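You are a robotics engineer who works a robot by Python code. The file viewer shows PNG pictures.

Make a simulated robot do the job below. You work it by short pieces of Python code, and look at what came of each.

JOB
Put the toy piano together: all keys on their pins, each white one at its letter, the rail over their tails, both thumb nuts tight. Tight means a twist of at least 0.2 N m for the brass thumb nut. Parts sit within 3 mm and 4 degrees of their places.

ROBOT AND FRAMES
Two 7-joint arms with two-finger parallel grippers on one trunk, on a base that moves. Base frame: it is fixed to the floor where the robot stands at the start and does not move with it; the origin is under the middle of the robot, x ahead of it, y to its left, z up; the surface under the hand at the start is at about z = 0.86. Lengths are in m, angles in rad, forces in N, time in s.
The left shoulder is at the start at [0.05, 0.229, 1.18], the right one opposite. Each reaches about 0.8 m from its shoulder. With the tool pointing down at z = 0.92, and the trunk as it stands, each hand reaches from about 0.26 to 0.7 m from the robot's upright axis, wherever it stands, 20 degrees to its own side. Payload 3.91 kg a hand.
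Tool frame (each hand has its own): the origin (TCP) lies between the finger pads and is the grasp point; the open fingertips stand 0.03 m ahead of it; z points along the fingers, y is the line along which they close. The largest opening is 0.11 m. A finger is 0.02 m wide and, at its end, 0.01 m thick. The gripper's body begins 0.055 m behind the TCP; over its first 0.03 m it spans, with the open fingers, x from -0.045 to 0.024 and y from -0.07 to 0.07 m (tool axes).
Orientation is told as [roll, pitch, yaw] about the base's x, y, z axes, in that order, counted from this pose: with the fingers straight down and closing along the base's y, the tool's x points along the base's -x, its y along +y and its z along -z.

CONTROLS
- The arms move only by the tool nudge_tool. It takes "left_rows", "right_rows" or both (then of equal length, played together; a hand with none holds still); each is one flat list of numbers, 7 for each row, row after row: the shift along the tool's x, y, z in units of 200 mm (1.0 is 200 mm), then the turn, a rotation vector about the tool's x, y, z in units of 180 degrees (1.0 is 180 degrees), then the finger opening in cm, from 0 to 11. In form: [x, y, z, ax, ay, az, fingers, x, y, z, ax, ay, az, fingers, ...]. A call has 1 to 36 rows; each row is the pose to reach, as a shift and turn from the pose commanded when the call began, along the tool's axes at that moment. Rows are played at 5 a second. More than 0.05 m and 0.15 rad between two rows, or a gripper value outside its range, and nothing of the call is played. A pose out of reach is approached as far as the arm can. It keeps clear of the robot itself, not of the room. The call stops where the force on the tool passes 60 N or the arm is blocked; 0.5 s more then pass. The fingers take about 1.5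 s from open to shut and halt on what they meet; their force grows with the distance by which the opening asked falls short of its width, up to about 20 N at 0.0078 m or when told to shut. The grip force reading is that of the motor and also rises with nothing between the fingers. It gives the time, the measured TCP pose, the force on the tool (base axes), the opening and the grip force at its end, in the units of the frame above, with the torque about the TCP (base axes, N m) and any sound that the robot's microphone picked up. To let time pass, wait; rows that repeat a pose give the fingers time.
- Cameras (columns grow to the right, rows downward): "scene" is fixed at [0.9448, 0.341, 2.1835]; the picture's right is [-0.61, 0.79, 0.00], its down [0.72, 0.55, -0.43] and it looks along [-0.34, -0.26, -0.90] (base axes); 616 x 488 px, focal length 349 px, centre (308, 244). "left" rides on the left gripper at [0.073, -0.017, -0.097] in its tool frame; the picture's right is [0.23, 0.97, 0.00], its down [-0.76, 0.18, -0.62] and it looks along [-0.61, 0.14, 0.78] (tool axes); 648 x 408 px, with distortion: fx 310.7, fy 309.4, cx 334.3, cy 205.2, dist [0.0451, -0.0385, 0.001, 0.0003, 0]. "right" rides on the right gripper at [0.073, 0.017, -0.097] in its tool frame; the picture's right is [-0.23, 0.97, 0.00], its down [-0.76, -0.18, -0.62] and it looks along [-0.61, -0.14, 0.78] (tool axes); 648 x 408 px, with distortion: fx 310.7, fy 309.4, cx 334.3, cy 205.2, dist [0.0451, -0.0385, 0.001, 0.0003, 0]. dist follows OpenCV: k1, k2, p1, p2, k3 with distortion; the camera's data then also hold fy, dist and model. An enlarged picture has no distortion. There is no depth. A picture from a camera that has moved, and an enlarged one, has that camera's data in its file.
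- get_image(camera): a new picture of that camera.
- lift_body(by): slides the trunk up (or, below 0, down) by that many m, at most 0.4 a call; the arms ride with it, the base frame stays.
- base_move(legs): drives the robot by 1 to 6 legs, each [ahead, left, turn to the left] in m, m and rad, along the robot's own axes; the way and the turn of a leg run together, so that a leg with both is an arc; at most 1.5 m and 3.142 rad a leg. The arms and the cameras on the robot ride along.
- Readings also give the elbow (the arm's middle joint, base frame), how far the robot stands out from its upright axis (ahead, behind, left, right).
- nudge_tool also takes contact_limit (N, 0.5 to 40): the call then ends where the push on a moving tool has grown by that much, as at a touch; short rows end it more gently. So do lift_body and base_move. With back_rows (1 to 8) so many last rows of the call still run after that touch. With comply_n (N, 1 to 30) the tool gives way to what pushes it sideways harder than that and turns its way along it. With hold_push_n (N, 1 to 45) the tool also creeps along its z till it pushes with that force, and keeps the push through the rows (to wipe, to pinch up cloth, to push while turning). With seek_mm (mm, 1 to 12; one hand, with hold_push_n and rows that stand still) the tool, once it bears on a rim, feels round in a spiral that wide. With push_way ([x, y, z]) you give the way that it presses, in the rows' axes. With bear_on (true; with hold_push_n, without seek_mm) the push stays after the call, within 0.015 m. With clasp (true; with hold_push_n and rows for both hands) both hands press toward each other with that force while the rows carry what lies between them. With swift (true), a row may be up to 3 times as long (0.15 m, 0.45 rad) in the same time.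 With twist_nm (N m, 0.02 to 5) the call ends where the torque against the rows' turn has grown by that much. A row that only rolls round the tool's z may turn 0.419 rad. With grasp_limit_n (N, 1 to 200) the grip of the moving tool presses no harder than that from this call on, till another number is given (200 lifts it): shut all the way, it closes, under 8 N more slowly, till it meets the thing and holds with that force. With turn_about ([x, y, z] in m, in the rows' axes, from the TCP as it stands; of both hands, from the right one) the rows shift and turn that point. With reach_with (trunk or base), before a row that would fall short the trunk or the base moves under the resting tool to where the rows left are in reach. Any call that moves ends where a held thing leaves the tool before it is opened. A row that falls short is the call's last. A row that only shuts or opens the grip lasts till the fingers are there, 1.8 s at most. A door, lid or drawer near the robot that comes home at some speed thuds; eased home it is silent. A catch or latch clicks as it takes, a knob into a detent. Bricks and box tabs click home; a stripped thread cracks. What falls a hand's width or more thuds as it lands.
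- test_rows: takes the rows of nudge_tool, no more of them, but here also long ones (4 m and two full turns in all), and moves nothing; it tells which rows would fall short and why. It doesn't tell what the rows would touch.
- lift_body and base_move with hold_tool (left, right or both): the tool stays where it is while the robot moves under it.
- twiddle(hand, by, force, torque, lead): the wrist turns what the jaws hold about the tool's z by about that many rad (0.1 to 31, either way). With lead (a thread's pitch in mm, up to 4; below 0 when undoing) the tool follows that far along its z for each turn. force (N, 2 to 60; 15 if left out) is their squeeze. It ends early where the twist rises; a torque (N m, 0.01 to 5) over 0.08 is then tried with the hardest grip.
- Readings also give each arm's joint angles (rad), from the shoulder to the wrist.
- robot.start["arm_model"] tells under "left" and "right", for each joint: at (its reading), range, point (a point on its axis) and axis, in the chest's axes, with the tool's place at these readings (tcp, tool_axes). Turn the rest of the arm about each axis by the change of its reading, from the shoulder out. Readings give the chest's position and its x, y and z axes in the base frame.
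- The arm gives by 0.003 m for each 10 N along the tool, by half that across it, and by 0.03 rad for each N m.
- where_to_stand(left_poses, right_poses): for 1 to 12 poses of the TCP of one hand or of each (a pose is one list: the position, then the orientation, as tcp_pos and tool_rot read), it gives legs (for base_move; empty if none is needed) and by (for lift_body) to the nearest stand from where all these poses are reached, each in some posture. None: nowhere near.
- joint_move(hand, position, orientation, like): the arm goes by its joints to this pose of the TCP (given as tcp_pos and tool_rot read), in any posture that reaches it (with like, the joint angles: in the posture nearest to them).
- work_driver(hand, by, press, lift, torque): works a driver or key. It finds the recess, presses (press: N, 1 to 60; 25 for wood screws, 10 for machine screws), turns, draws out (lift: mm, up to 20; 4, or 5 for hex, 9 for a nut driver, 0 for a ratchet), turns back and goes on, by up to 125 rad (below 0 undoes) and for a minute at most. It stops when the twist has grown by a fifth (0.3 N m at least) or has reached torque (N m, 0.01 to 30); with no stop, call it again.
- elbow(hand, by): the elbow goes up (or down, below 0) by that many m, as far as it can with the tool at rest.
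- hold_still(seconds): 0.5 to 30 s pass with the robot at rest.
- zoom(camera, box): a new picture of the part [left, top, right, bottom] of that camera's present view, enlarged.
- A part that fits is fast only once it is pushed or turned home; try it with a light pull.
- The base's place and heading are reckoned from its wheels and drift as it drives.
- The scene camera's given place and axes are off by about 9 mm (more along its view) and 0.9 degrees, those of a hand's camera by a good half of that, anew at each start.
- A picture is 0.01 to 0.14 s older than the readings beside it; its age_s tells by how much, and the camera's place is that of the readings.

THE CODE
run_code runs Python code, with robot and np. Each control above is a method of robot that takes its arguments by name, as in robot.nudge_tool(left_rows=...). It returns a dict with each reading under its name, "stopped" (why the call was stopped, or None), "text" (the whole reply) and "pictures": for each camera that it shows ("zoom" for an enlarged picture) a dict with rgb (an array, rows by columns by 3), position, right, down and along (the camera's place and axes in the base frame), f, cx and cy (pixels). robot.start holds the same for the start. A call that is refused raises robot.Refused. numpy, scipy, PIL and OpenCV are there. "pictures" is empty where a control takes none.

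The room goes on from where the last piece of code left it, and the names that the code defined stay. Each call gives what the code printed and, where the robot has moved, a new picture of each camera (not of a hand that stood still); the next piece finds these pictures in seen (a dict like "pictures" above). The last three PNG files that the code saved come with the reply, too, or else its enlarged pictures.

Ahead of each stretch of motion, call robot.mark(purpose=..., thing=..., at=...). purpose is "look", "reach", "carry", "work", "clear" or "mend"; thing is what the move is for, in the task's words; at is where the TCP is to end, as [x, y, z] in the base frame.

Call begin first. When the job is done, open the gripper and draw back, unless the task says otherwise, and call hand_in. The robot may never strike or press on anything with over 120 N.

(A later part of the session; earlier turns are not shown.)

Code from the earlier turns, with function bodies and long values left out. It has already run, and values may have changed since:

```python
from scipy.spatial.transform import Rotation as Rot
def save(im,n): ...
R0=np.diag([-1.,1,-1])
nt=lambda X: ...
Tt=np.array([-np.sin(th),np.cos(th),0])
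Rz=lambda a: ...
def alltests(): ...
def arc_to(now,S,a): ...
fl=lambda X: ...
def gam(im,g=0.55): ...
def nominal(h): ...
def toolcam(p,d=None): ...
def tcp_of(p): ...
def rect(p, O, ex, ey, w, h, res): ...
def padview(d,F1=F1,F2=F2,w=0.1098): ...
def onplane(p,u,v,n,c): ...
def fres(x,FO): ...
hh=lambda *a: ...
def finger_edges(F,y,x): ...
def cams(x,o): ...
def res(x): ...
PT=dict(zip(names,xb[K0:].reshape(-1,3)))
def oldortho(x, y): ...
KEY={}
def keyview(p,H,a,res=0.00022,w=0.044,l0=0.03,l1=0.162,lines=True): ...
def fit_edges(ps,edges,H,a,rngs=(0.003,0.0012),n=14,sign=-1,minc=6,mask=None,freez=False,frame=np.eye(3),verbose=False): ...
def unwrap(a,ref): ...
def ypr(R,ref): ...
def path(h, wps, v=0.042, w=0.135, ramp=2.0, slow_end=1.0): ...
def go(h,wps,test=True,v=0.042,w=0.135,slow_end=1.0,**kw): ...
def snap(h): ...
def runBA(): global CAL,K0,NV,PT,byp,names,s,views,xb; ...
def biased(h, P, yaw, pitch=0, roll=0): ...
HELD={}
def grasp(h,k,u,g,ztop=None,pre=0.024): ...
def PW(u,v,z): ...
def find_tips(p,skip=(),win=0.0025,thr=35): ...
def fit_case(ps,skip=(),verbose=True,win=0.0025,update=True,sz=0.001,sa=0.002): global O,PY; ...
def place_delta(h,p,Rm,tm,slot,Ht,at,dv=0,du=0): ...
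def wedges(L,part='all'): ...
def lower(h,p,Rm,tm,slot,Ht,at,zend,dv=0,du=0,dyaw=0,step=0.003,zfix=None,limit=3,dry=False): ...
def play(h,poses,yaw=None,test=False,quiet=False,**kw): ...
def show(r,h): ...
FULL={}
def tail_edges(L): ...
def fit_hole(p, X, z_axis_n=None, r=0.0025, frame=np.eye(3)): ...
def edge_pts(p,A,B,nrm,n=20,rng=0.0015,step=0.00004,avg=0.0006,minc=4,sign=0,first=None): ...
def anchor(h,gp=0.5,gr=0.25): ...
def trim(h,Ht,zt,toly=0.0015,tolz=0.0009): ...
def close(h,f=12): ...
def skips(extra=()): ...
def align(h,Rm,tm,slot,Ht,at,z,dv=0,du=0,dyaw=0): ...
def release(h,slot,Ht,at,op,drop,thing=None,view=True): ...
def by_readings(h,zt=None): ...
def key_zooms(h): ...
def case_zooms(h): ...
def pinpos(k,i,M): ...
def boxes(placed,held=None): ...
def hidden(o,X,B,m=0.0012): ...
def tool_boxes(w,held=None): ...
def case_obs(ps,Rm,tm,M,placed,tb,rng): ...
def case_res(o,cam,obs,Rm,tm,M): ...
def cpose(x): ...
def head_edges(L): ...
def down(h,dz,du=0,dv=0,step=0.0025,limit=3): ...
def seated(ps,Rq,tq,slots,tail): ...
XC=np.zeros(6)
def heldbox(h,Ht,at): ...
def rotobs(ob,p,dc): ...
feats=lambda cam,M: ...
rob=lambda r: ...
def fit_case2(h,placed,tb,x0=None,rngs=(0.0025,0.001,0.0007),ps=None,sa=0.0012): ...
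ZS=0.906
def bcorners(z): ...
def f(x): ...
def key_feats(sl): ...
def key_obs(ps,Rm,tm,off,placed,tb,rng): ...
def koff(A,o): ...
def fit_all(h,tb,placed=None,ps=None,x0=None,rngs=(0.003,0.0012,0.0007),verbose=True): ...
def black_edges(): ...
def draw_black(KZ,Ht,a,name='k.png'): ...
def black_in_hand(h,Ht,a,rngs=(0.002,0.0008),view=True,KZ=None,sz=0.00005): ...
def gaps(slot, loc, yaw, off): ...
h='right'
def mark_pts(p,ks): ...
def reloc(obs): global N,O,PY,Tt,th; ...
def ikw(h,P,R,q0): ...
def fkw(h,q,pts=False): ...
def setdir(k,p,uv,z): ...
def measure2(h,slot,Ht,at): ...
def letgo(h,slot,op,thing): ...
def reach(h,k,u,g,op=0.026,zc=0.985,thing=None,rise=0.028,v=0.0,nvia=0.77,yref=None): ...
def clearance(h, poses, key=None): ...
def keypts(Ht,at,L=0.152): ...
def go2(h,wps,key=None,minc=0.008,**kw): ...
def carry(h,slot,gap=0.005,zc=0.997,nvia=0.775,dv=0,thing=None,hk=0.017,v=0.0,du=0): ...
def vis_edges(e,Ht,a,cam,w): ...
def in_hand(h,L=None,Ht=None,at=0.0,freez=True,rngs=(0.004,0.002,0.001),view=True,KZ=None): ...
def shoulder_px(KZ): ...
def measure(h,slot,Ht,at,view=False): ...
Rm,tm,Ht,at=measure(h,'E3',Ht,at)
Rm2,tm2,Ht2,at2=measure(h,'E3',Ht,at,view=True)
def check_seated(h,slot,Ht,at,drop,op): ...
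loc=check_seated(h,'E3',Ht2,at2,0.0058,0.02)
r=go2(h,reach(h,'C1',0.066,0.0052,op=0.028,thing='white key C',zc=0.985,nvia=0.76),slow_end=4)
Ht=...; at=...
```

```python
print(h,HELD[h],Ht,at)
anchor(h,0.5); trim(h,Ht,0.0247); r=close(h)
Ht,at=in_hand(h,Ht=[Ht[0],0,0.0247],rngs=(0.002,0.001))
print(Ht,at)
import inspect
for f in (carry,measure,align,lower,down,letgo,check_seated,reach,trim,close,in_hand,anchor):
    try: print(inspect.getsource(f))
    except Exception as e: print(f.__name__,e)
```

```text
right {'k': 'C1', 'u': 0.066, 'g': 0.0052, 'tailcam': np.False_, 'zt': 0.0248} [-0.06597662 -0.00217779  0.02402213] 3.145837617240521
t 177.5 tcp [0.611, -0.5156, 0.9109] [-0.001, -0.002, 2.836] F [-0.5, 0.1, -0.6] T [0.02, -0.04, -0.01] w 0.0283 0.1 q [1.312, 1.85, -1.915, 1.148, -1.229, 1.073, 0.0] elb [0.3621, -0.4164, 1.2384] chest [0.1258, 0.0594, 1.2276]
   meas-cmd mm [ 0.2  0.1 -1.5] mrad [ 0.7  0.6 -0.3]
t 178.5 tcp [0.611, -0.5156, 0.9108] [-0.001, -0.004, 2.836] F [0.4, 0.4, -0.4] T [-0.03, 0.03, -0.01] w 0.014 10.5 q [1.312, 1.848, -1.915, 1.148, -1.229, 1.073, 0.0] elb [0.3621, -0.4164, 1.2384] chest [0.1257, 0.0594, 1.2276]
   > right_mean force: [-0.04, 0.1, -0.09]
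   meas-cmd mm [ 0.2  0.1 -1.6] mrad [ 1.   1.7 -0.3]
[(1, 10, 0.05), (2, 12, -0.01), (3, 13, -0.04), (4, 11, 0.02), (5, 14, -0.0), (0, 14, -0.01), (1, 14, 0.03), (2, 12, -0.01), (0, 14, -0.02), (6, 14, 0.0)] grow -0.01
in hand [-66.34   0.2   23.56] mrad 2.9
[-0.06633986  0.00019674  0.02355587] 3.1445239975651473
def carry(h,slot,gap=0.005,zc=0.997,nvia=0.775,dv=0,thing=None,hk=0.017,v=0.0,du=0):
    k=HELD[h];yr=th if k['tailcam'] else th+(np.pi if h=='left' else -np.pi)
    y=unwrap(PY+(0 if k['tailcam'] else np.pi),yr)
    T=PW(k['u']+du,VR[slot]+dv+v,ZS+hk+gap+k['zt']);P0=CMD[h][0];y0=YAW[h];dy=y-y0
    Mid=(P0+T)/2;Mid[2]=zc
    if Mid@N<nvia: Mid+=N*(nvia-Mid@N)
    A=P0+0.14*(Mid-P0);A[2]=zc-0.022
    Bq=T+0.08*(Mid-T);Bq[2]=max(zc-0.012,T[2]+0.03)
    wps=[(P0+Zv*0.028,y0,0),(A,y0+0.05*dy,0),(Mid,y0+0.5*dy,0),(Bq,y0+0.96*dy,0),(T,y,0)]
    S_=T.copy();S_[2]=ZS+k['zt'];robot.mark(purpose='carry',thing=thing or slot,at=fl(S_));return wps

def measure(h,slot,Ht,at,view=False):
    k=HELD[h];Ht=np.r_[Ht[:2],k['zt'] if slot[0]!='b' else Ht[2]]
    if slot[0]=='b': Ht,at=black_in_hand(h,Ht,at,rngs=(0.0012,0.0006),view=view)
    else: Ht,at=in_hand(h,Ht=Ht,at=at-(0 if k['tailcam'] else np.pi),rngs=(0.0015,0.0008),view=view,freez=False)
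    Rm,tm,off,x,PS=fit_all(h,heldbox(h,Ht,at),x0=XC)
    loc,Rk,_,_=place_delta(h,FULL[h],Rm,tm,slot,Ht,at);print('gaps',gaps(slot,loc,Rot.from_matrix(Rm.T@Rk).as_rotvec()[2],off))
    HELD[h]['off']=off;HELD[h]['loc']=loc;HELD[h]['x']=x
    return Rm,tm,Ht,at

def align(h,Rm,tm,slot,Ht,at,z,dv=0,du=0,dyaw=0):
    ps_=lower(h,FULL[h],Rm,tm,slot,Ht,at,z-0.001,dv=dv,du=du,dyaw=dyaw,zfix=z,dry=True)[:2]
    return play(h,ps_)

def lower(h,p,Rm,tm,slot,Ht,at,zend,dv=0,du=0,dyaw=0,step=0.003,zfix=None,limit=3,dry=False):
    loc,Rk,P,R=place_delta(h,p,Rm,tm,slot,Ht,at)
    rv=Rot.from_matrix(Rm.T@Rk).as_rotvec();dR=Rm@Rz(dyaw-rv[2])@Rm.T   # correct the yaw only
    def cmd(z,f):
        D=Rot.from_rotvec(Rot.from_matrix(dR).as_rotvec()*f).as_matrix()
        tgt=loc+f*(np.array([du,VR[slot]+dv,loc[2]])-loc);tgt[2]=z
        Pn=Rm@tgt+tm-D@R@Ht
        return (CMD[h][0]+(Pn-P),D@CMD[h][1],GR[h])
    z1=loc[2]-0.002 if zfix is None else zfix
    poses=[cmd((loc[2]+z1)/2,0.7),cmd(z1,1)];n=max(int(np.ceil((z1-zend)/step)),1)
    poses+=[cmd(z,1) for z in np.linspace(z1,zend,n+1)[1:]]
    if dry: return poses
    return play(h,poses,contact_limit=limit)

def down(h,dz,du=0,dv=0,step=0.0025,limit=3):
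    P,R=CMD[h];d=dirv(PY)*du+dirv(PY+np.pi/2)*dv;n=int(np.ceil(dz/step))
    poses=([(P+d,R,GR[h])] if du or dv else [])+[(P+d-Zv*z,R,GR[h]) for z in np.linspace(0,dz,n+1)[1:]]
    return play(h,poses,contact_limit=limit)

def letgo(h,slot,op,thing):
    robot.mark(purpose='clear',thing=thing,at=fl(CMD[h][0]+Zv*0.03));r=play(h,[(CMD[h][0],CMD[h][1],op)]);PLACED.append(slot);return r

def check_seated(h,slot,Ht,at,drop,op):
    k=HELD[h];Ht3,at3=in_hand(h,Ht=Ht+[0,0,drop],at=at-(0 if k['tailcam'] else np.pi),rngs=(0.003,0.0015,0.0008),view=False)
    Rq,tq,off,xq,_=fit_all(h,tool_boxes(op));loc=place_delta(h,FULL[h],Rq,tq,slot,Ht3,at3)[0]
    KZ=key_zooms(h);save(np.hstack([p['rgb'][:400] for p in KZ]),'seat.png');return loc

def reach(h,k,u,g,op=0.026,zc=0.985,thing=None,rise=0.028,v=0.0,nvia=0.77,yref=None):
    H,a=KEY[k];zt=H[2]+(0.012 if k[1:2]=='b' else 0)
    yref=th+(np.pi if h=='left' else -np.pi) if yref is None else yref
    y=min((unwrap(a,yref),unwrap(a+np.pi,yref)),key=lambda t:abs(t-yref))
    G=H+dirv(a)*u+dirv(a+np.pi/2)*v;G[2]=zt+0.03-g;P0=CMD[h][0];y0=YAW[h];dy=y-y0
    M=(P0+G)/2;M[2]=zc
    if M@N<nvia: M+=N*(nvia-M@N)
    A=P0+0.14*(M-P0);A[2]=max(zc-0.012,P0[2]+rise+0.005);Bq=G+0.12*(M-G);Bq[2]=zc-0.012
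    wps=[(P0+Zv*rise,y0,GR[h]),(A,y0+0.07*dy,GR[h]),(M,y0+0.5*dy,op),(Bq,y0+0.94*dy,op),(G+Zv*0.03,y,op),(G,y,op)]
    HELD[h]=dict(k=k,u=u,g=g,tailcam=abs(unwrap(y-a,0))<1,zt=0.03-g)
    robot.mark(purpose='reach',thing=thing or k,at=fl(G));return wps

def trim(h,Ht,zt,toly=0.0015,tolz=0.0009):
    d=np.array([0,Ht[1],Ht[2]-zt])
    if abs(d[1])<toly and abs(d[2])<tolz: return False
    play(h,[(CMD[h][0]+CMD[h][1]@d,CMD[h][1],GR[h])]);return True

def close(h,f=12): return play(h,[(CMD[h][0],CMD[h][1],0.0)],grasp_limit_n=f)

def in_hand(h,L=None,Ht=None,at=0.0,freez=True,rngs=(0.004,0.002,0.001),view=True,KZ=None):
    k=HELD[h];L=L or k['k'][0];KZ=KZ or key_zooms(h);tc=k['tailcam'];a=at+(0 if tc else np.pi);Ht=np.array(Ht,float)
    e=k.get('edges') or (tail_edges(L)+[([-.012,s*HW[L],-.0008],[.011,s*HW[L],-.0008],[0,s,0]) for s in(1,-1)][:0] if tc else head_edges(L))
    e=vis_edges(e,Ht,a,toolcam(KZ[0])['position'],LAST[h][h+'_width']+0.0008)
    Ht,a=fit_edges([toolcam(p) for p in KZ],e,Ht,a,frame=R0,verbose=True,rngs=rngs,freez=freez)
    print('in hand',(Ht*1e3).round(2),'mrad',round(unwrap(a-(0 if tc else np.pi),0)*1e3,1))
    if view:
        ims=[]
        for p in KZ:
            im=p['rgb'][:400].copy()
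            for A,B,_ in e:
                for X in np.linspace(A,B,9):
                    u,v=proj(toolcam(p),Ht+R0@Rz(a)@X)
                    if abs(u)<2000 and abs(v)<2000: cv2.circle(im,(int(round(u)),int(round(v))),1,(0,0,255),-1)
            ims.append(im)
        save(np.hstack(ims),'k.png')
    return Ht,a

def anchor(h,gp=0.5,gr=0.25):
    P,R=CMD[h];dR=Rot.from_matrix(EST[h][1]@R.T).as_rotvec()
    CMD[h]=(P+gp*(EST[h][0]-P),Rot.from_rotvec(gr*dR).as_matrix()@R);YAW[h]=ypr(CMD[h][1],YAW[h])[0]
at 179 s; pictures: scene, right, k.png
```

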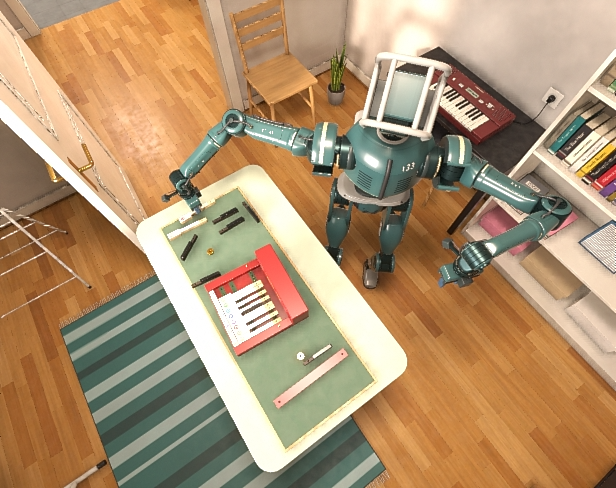

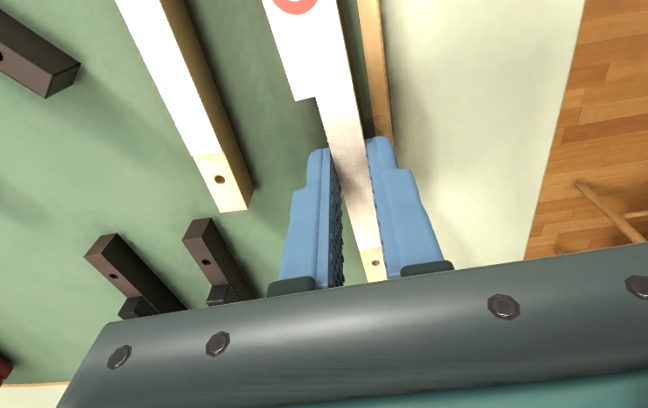

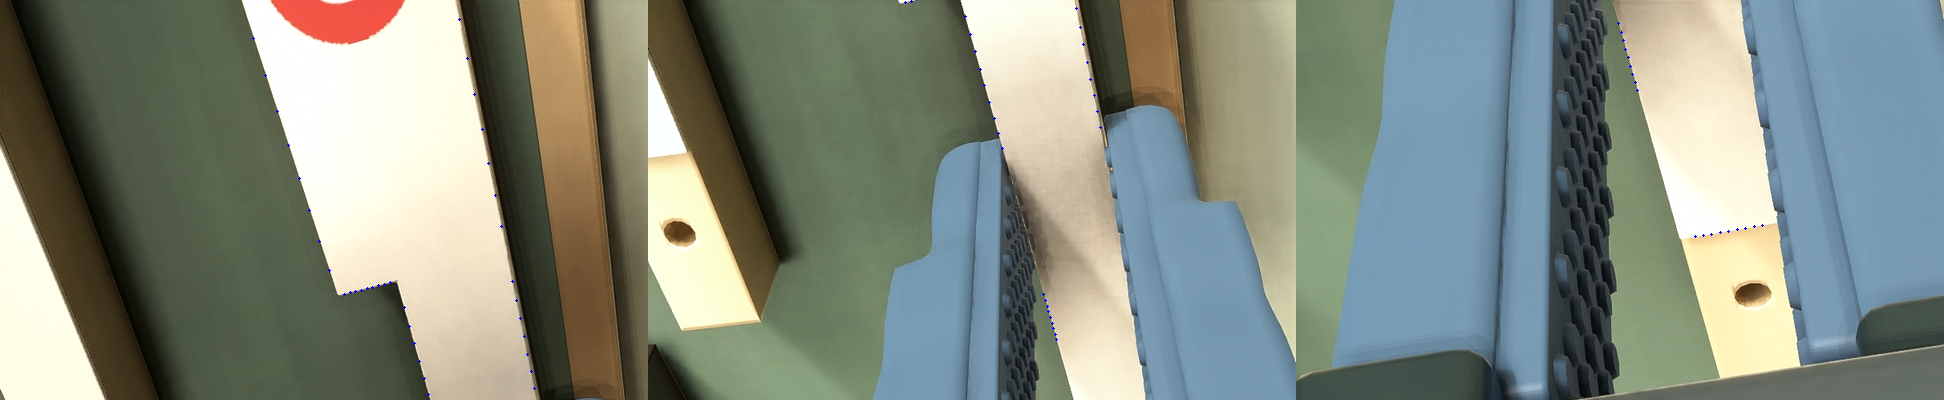

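```python
HELD[h].update(u=abs(Ht[0]),zt=0.0239)
wps=carry(h,'C1',dv=0.0004,thing='white key C (low)')
r=go2(h,wps,key=keypts(Ht,at))
Rm,tm,Ht,at=measure(h,'C1',Ht,at,view=True)
```

```text
clearance 6 mm at row 12 of 15 [-0.07   0.011  0.041]
NOT PLAYED
[(1, 10, 0.04), (2, 12, -0.01), (3, 13, -0.02), (4, 11, 0.02), (5, 14, -0.13), (0, 14, -0.01), (1, 14, 0.03), (2, 12, -0.0), (0, 14, -0.03), (6, 14, 0.13)] grow 0.01
in hand [-66.56   0.16  23.9 ] mrad 2.9
case [0. 0. 0. 0. 0. 0.] pins 0 0 keys 0 0 {'B7': [0.0, 0.0, 0.0], 'C8': [0.0, 0.0, 0.0], 'A6': [0.0, 0.0, 0.0], 'E10': [0.0, 0.0, 0.0], 'G5': [0.0, 0.0, 0.0], 'D9': [0.0, 0.0, 0.0], 'F4': [0.0, 0.0, 0.0], 'E3': [0.0, 0.0, 0.0]}
key vs pins: du 7.81 dv -384.25 top z 0.8867 rot mrad [  0.4   2.1 108.2]
gaps {}
at 179 s; pictures: k.png
```

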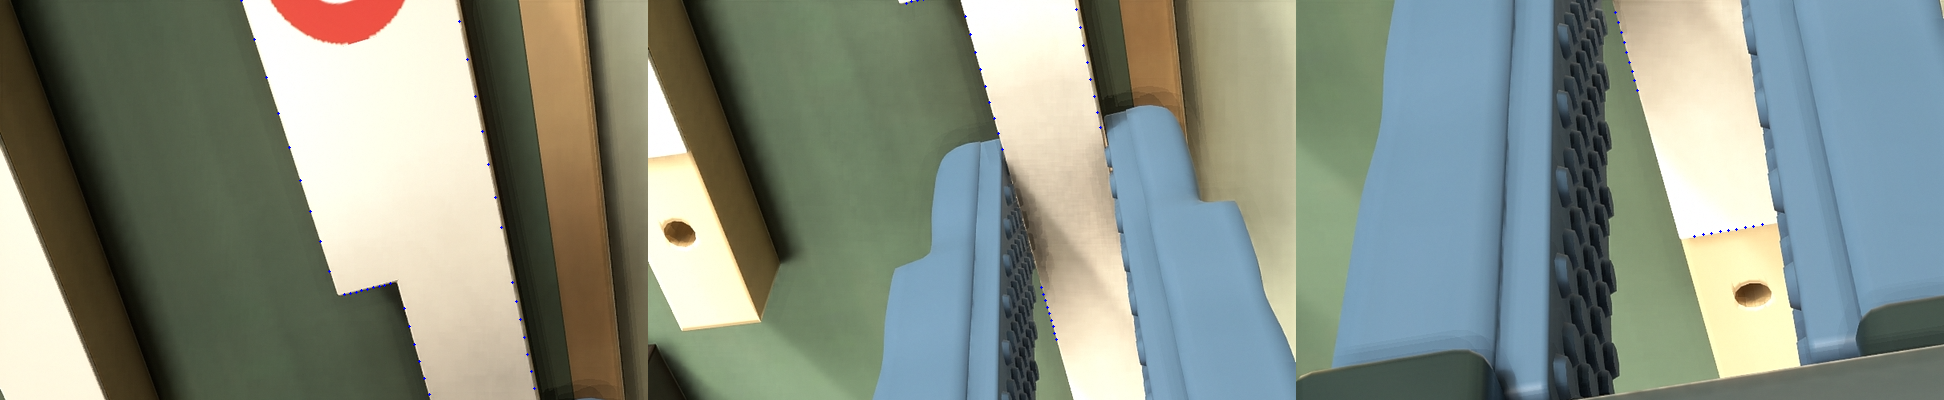

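```python
T=wps[-1][0]; Mid=wps[2][0]
wps2=wps[:3]+[(np.r_[(T+0.10*(Mid-T))[:2],0.993],wps[3][1],0),(np.r_[T[:2],0.974],wps[-1][1],0),wps[-1]]
r=go2(h,wps2,key=keypts(Ht,at))
if r: Rm,tm,Ht,at=measure(h,'C1',Ht,at,view=True)
```

```text
clearance 10 mm at row 13 of 15 [-0.07   0.011  0.041]
t 181.9 tcp [0.7558, -0.166, 0.9509] [0.002, 0.002, 2.729] F [-0.2, 0.8, 0.0] T [0.02, 0.02, -0.02] w 0.0139 11.5 q [1.269, 1.278, -1.475, 1.424, -1.634, 1.368, 1.058] elb [0.5073, -0.3253, 1.2052] chest [0.1256, 0.0586, 1.2337]
   meas-cmd mm [-0.8 -0.7 -1.7] mrad [-3.  -1.   1.6]
[(1, 10, 0.05), (2, 12, -0.0), (3, 13, -0.03), (4, 11, -0.0), (5, 14, -0.14), (0, 14, -0.01), (1, 14, 0.03), (2, 12, 0.0), (0, 14, -0.03), (6, 14, 0.15)] grow 0.03
in hand [-66.55   0.16  23.9 ] mrad 2.6
case [ 0.11 -0.78  0.31  2.27 -0.37  0.4 ] pins 28 0.61 keys 168 0.92 {'B7': [-0.02, 0.02, 0.11], 'C8': [0.22, -0.08, -0.14], 'A6': [0.14, 0.52, 0.52], 'E10': [0.14, 0.39, 0.09], 'G5': [0.12, 0.38, 0.38], 'D9': [-0.45, -0.24, -0.18], 'F4': [-0.23, 0.35, 0.36], 'E3': [-0.09, 0.09, -0.01]}
key vs pins: du -1.37 dv -0.45 top z 0.9257 rot mrad [-2.2 -2.4  3.1]
gaps {}
at 182 s; pictures: scene, right, k.png
```

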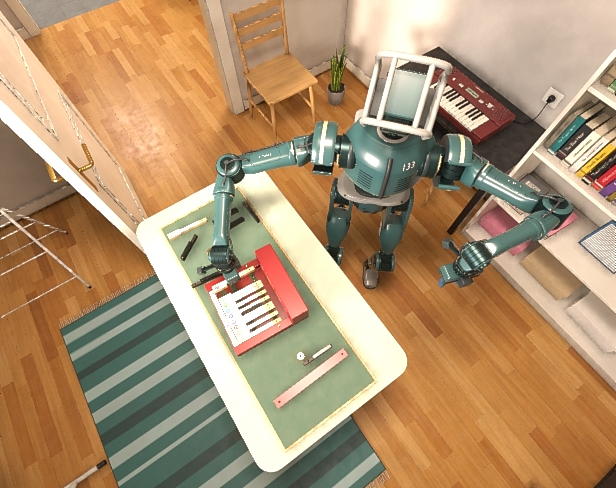

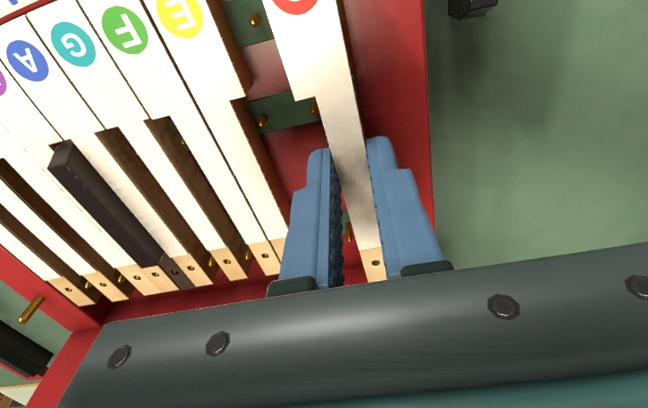

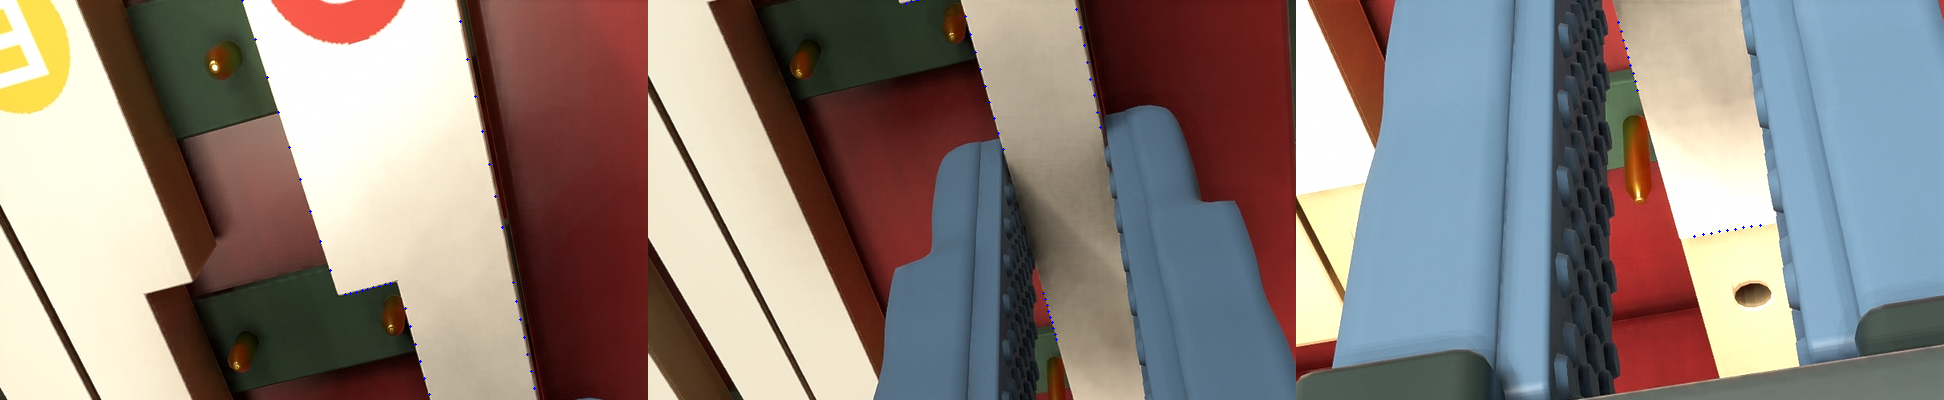

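```python
r=lower(h,FULL[h],Rm,tm,'C1',Ht,at,0.9122,dv=0.0003,du=-0.001,zfix=0.9252,step=0.0025,limit=3.5)
Rm,tm,Ht,at=measure(h,'C1',Ht,at,view=True)
```

```text
key vs pins: du -1.37 dv -0.45 top z 0.9257 rot mrad [-2.2 -2.4  3.1]
t 183.8 tcp [0.7544, -0.1649, 0.9367] [0.004, 0.004, 2.727] F [-0.1, -0.7, 0.0] T [-0.02, -0.01, -0.02] w 0.0139 12.5 q [1.244, 1.264, -1.482, 1.41, -1.639, 1.337, 1.058] elb [0.5085, -0.3235, 1.2001] chest [0.1254, 0.0585, 1.2337]
   meas-cmd mm [-0.6  0.7 -0.7] mrad [-5.6 -1.1  1.5]
[(1, 10, 0.05), (2, 12, 0.0), (3, 13, -0.03), (4, 11, -0.01), (5, 14, -0.12), (0, 14, -0.0), (1, 14, 0.04), (2, 12, 0.01), (0, 14, -0.03), (6, 14, 0.12)] grow 0.04
in hand [-66.52   0.11  23.9 ] mrad 1.6
case [ 1.96  0.39  1.16 -1.88 -0.41  0.15] pins 34 0.5 keys 142 0.98 {'B7': [-0.0, -0.0, 0.0], 'C8': [-0.03, -0.11, -0.2], 'A6': [0.06, 0.7, 0.57], 'E10': [-0.08, 0.1, 0.02], 'G5': [0.09, 0.55, 0.47], 'D9': [-0.07, -0.11, -0.1], 'F4': [-0.6, 0.48, 0.48], 'E3': [-0.09, 0.2, 0.09]}
key vs pins: du -1.51 dv 0.46 top z 0.9130 rot mrad [-5.  -2.5  1.9]
gaps {}
at 184 s; pictures: scene, right, k.png
```

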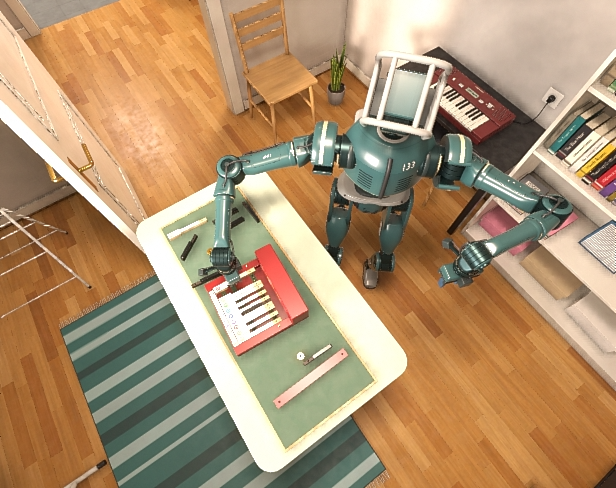

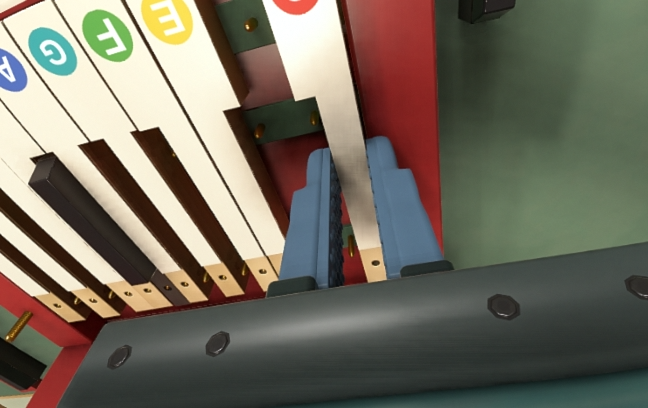

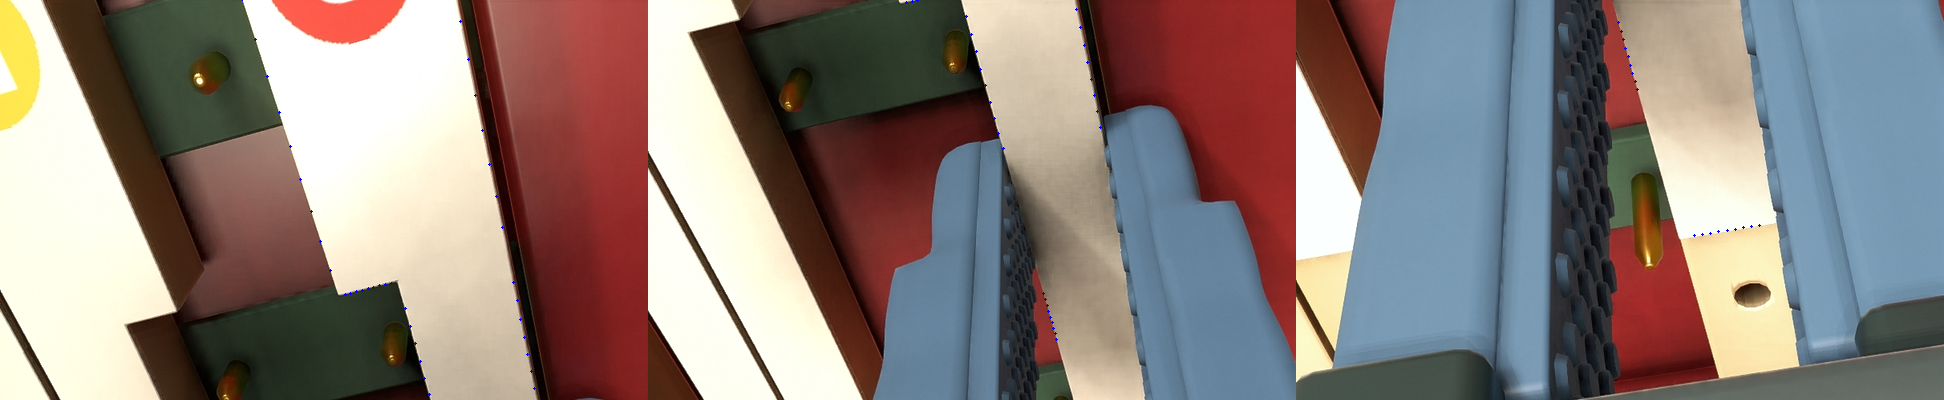

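```python
r=letgo(h,'C1',0.020,'white key C (low)')
loc=check_seated(h,'C1',Ht,at,0.007,0.020)
```

```text
t 184.4 tcp [0.7544, -0.1647, 0.9365] [0.004, 0.004, 2.727] F [0.2, -0.2, 0.3] T [0.02, 0.0, -0.01] w 0.0198 0.0 q [1.243, 1.264, -1.482, 1.408, -1.639, 1.337, 1.058] elb [0.5085, -0.3235, 1.2001] chest [0.1255, 0.0586, 1.2337]
   > right_mean force: [-0.34, -0.29, -0.2]
   meas-cmd mm [-0.6  0.9 -0.9] mrad [-5.6 -0.9  1.6]
[(0, 5, 0.07), (1, 5, -0.02), (2, 12, -0.08), (3, 10, -0.04), (4, 14, -0.0), (0, 13, 0.02), (1, 12, 0.03), (5, 8, 0.0), (0, 2, -0.0), (1, 1, 0.06), (5, 14, 0.0)] grow -0.02
in hand [-65.87   0.29  30.67] mrad -0.2
case [ 1.86  0.32  1.46 -1.53 -0.79  0.42] pins 40 0.57 keys 168 0.96 {'B7': [0.0, -0.0, 0.0], 'C8': [0.08, -0.17, -0.22], 'A6': [0.16, 0.66, 0.55], 'E10': [0.02, 0.13, 0.02], 'G5': [0.12, 0.52, 0.46], 'D9': [-0.49, -0.14, -0.13], 'F4': [-0.49, 0.48, 0.47], 'E3': [-0.08, 0.22, 0.08], 'C1': [-0.62, 0.36, 0.51]}
key vs pins: du -0.96 dv 0.48 top z 0.9057 rot mrad [-4.7 -2.2 -0.1]
at 184 s; pictures: scene, right, seat.png
```

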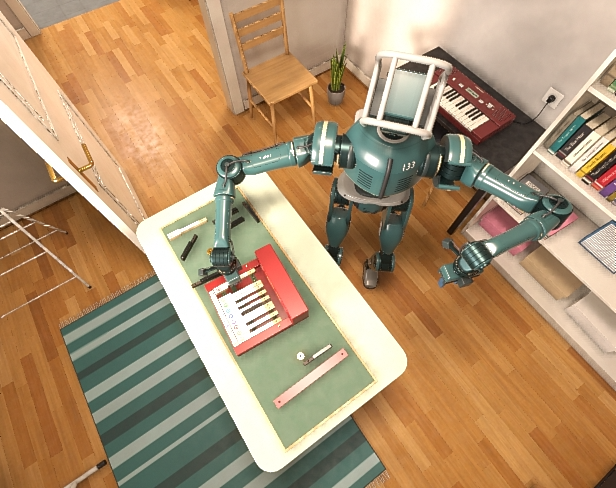

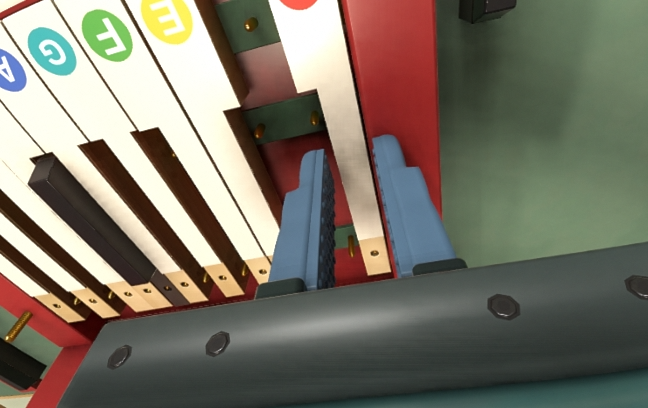

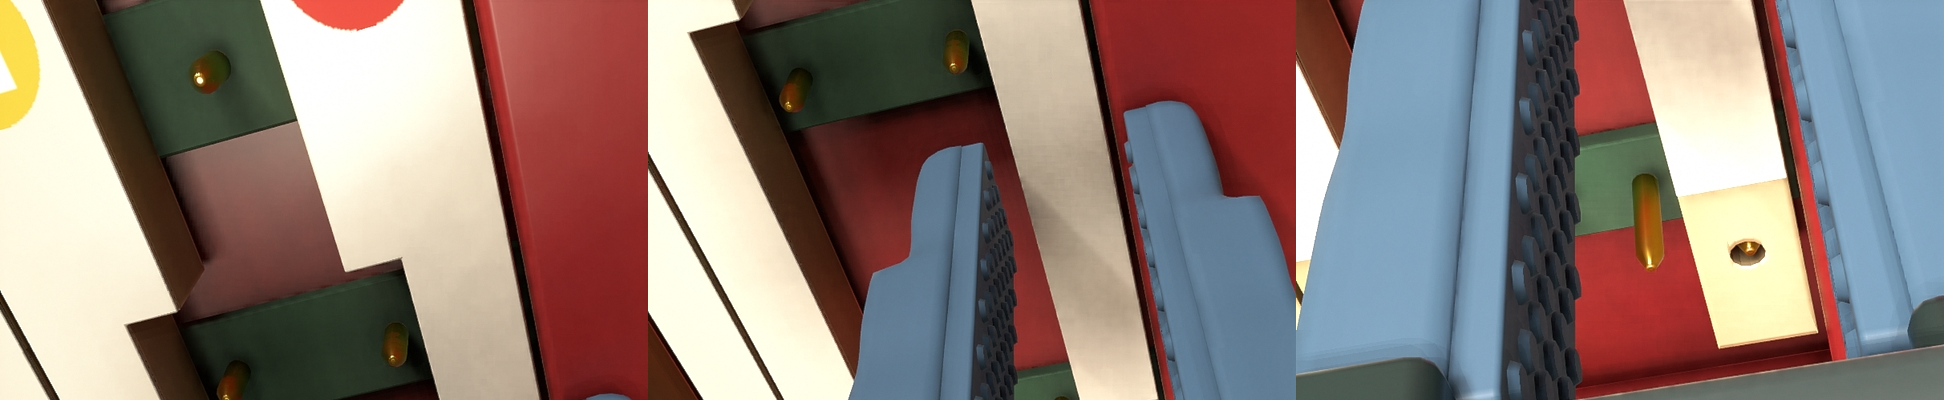

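```python
print(KEY['D2'],nt(KEY['D2'][0]))
wps=reach(h,'D2',0.066,0.008,op=0.028,zc=0.985,thing='white key D (low)')
print(HELD[h])
r=go2(h,wps)
if r:
    Ht,at=by_readings(h); print(Ht,at)
    Ht,at=in_hand(h,Ht=Ht,at=at-(0 if HELD[h]['tailcam'] else np.pi))
```

```text
[array([ 0.63702634, -0.46079948,  0.8876    ]), np.float64(-0.40864959748526997)] (0.756, -0.217)
{'k': 'D2', 'u': 0.066, 'g': 0.008, 'tailcam': np.False_, 'zt': 0.022}
clearance 54 mm at row 0 of 14 [-0.01  0.03  0.03]
t 187.6 tcp [0.6963, -0.4882, 0.908] [0.001, 0.0, 2.727] F [0.5, -0.1, -0.4] T [-0.02, -0.01, 0.0] w 0.0279 0.1 q [1.028, 1.562, -1.623, 0.833, -1.147, 1.141, 0.084] elb [0.4398, -0.3855, 1.2144] chest [0.1252, 0.0583, 1.2281]
   meas-cmd mm [-0.2 -1.8 -1.2] mrad [ 0.1 -0.1 -5. ]
by readings [-66.58  -1.42  20.78]
Traceback (most recent call last):
  File "code96", line 6, in <module>
    Ht,at=by_readings(h); print(Ht,at)
    ^^^^^
ValueError: too many values to unpack (expected 2)
at 188 s; pictures: scene, right
```

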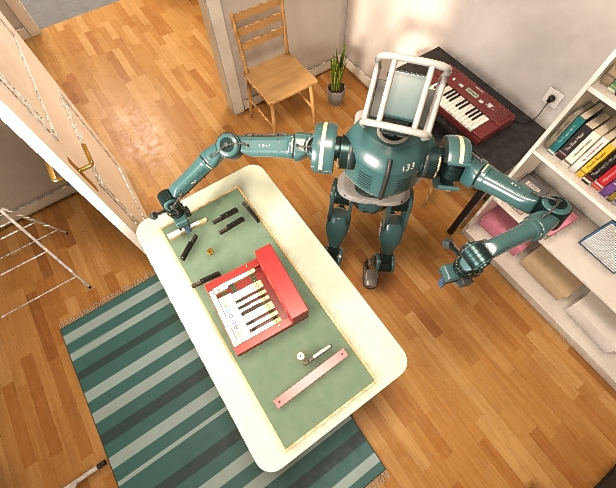

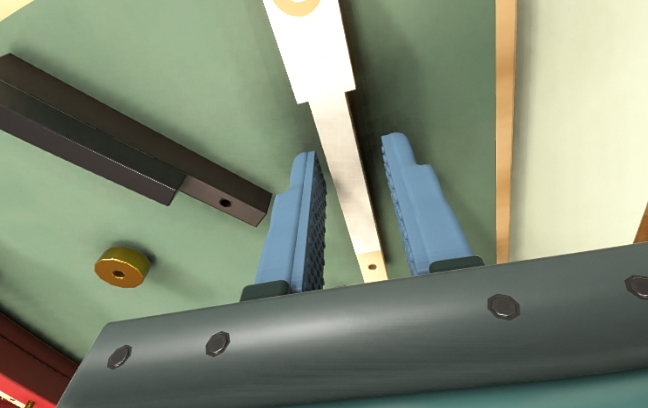

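```python
Ht=by_readings(h)
Ht,at=in_hand(h,Ht=Ht)
```

```text
by readings [-66.58  -1.42  20.78]
[(0, 3, -0.01), (1, 4, -0.07), (2, 13, 0.04), (3, 11, 0.08), (4, 14, -0.01), (5, 14, 0.03), (0, 14, -0.02), (1, 13, -0.03), (4, 4, -0.03), (0, 4, -0.06), (1, 3, -0.02), (6, 14, -0.0)] grow -0.09
in hand [-66.83  -2.    21.36] mrad 11.2
at 188 s; pictures: k.png
```

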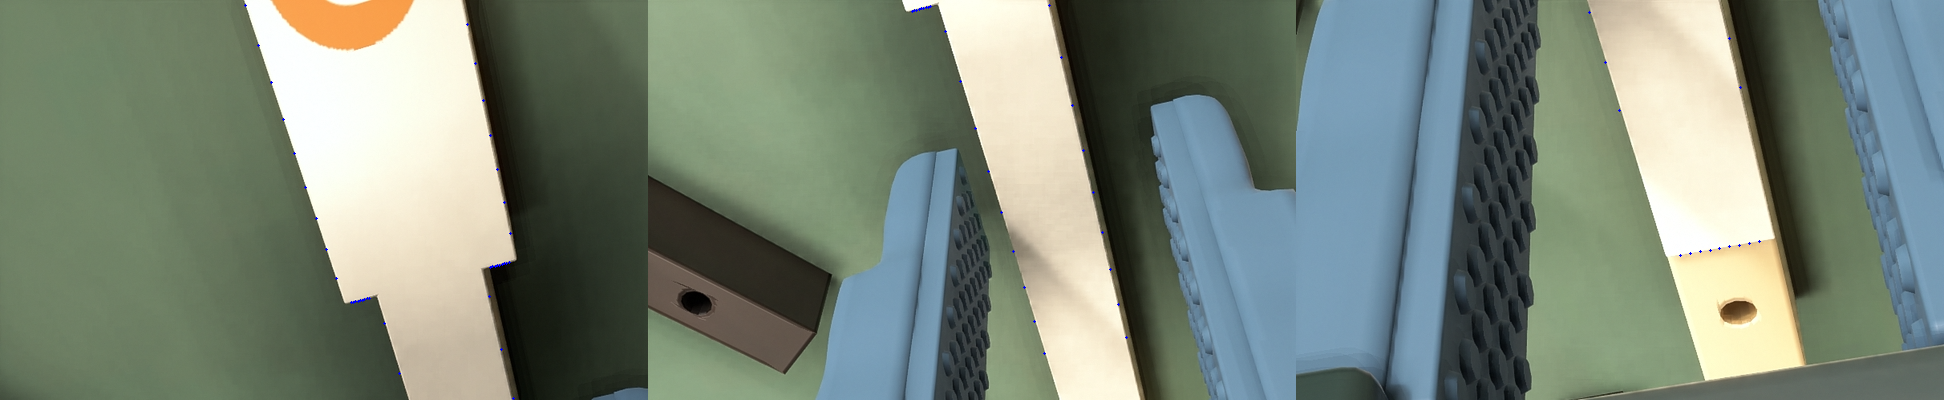

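```python
def at_grasp(Ht,at): 
    d=R0@Rz(at)@[1,0,0]; return Ht+d*(-Ht[0]/d[0])
Gp=at_grasp(Ht,at);print(Gp)
if abs(Gp[1])>0.002:
    anchor(h,0.5); trim(h,Gp,0.022)
r=close(h)
Ht,at=in_hand(h,Ht=[Ht[0],0,Ht[2]],rngs=(0.002,0.001))
print(r[h+'_width'])
```

```text
[ 0.         -0.00274519  0.02135537]
t 188.3 tcp [0.6976, -0.4861, 0.9093] [0.001, 0.0, 2.736] F [-0.4, -0.3, -0.3] T [0.0, -0.01, -0.01] w 0.0279 0.1 q [1.033, 1.564, -1.616, 0.845, -1.161, 1.143, 0.091] elb [0.4387, -0.3843, 1.2192] chest [0.1251, 0.0583, 1.2281]
   meas-cmd mm [ 0.4  0.7 -0. ] mrad [-0.2 -0.1  5.2]
t 189.2 tcp [0.6977, -0.4863, 0.9093] [0.003, 0.0, 2.736] F [0.0, -0.2, 0.8] T [0.01, 0.0, -0.03] w 0.0133 11.7 q [1.033, 1.562, -1.616, 0.845, -1.162, 1.145, 0.091] elb [0.4403, -0.3837, 1.2167] chest [0.1252, 0.0583, 1.2281]
   > right_mean force: [-0.21, -0.2, 0.23]
   meas-cmd mm [0.5 0.4 0. ] mrad [-1.4  0.5  5.3]
[(1, 9, 0.0), (2, 12, -0.06), (3, 13, 0.03), (4, 11, 0.17), (5, 14, -0.01), (6, 14, 0.02), (0, 14, 0.01), (1, 14, -0.01), (2, 13, -0.02), (0, 14, -0.03), (7, 14, -0.0)] grow -0.11
in hand [-6.713e+01 -2.000e-02  2.215e+01] mrad -1.0
0.0133
at 189 s; pictures: scene, right, k.png
```

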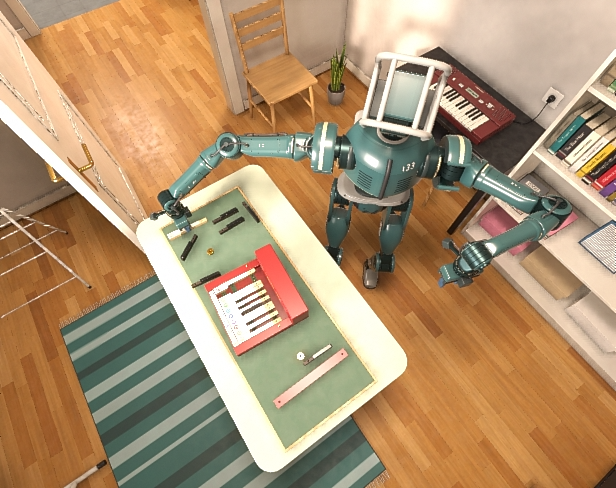

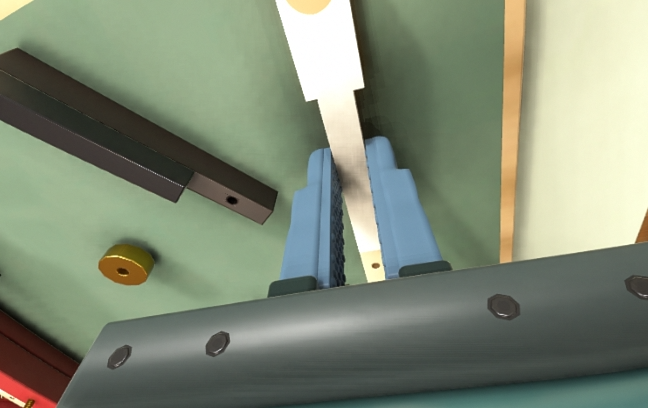

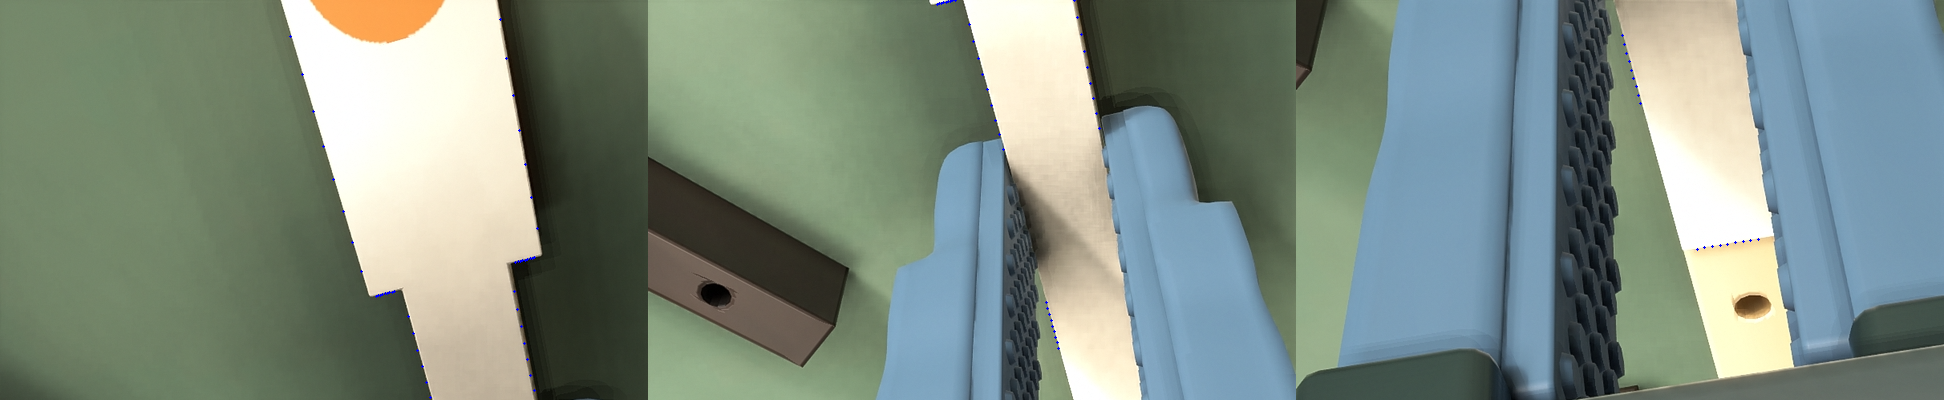

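```python
HELD[h].update(u=abs(Ht[0]),zt=0.0221)
wps=carry(h,'D2',dv=0.0003,du=-0.0005,thing='white key D (low)')
T=wps[-1][0]; Mid=wps[2][0]
wps2=wps[:3]+[(np.r_[(T+0.11*(Mid-T))[:2],0.989],wps[3][1],0),wps[-1]]
r=go2(h,wps2,key=keypts(Ht,at))
if r: Rm,tm,Ht,at=measure2(h,'D2',Ht,at)
```

```text
clearance 23 mm at row 9 of 14 [-0.071  0.011  0.039]
t 192.5 tcp [0.7661, -0.1402, 0.9511] [0.002, 0.0, 2.731] F [-0.6, -0.5, -0.9] T [-0.03, 0.03, -0.02] w 0.0133 12.1 q [1.236, 1.204, -1.382, 1.384, -1.665, 1.424, 1.082] elb [0.5175, -0.3098, 1.187] chest [0.1259, 0.0586, 1.2255]
   meas-cmd mm [-2.3  0.5  1.5] mrad [-0.3  0.4  1.9]
[(1, 9, 0.04), (2, 12, -0.04), (3, 13, -0.04), (4, 11, 0.08), (5, 14, 0.04), (6, 14, 0.0), (0, 14, -0.01), (1, 14, 0.02), (2, 13, -0.02), (0, 14, -0.03), (7, 14, -0.03)] grow -0.13
in hand [-67.15  -0.08  22.1 ] mrad -1.9
case [-0.93  0.5   1.05 -2.14 -0.19 -0.02] pins 17 0.53 keys 213 0.97 {'B7': [0.13, 0.23, 0.33], 'C8': [0.08, -0.17, -0.16], 'A6': [0.29, 0.39, 0.49], 'E10': [-0.08, 0.47, 0.09], 'G5': [0.39, 0.2, 0.3], 'D9': [-0.57, -0.2, -0.22], 'F4': [-0.14, 0.05, 0.29], 'E3': [-0.0, -0.11, -0.15], 'C1': [-0.13, -0.1, 0.19]}
key vs pins: du -1.93 dv -0.32 top z 0.9288 rot mrad [1.2 0.6 1.6]
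gaps {'C1': [0.61, 0.57], 'E3': [0.91, 0.82]}
at 192 s; pictures: scene, right, a.png
```

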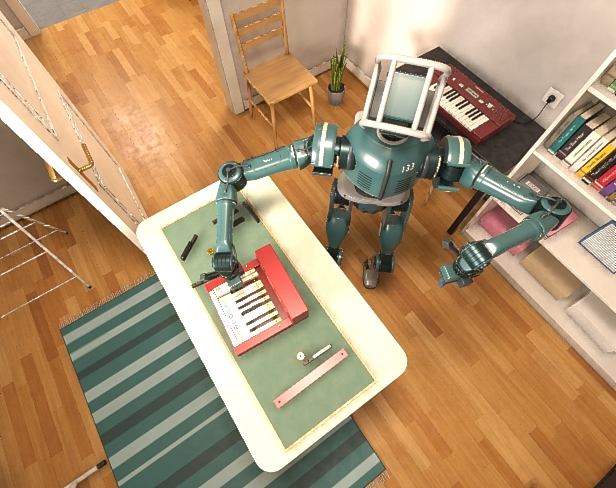

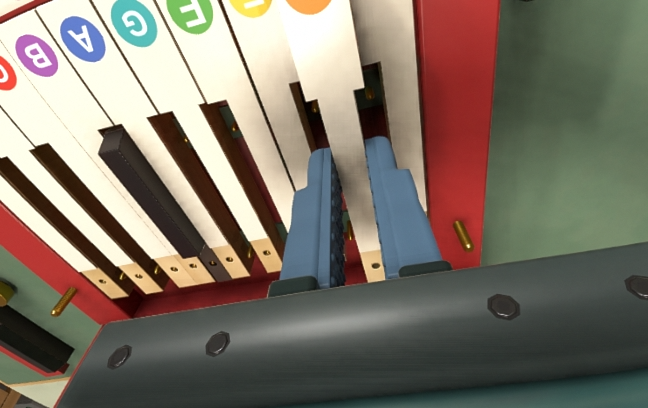

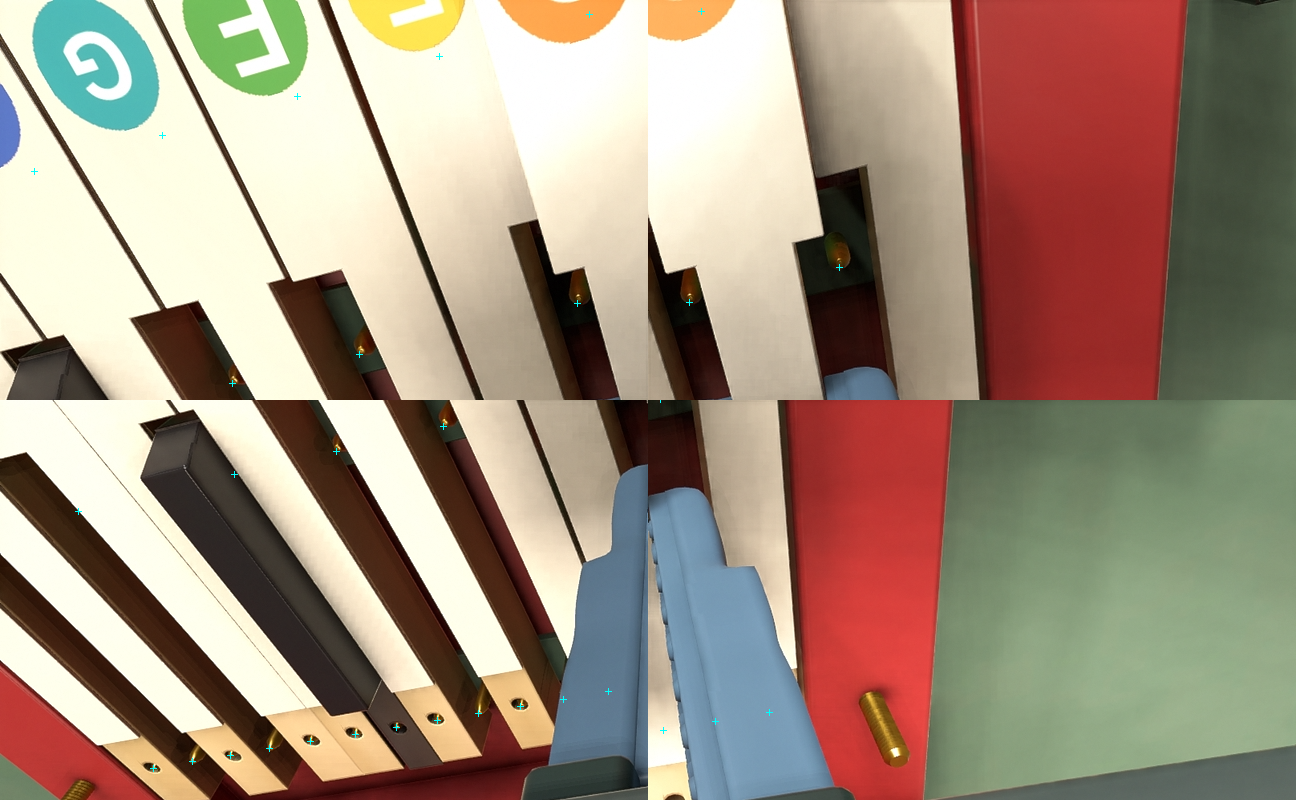

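```python
r=align(h,Rm,tm,'D2',Ht,at,0.9252,dv=-0.0001,du=-0.0009,dyaw=0.001)
Rm,tm,Ht,at=measure(h,'D2',Ht,at)
```

```text
key vs pins: du -1.93 dv -0.32 top z 0.9288 rot mrad [1.2 0.6 1.6]
t 193.2 tcp [0.7649, -0.1401, 0.9469] [0.0, 0.0, 2.731] F [0.1, 0.7, -1.0] T [-0.02, -0.03, 0.03] w 0.0133 11.8 q [1.227, 1.197, -1.386, 1.375, -1.667, 1.414, 1.079] elb [0.5211, -0.3079, 1.1863] chest [0.1259, 0.0586, 1.2255]
   meas-cmd mm [-2.5  0.6 -0.2] mrad [-0.  -0.5  2.9]
[(1, 9, 0.05), (2, 12, -0.04), (3, 13, -0.03), (4, 11, 0.11), (5, 14, 0.05), (6, 14, 0.01), (0, 14, -0.01), (1, 14, 0.03), (2, 13, -0.03), (0, 14, -0.03), (7, 14, -0.06)] grow -0.13
in hand [-67.14  -0.09  22.1 ] mrad -2.0
case [-0.13 -0.29 -0.19 -0.25 -0.76 -0.14] pins 16 0.5 keys 201 0.97 {'B7': [0.08, 0.26, 0.37], 'C8': [0.16, -0.14, -0.12], 'A6': [0.24, 0.45, 0.55], 'E10': [0.06, 0.38, 0.1], 'G5': [0.32, 0.28, 0.37], 'D9': [-0.56, -0.25, -0.18], 'F4': [-0.1, 0.14, 0.36], 'E3': [0.0, -0.01, -0.09], 'C1': [-0.08, 0.0, 0.21]}
key vs pins: du -1.59 dv 0.46 top z 0.9241 rot mrad [ 0.9 -0.5  0.5]
gaps {'C1': [1.24, 1.18], 'E3': [0.31, 0.26]}
at 193 s; pictures: scene, right, 682_zoom.png, 683_zoom.png, 684_zoom.png
```

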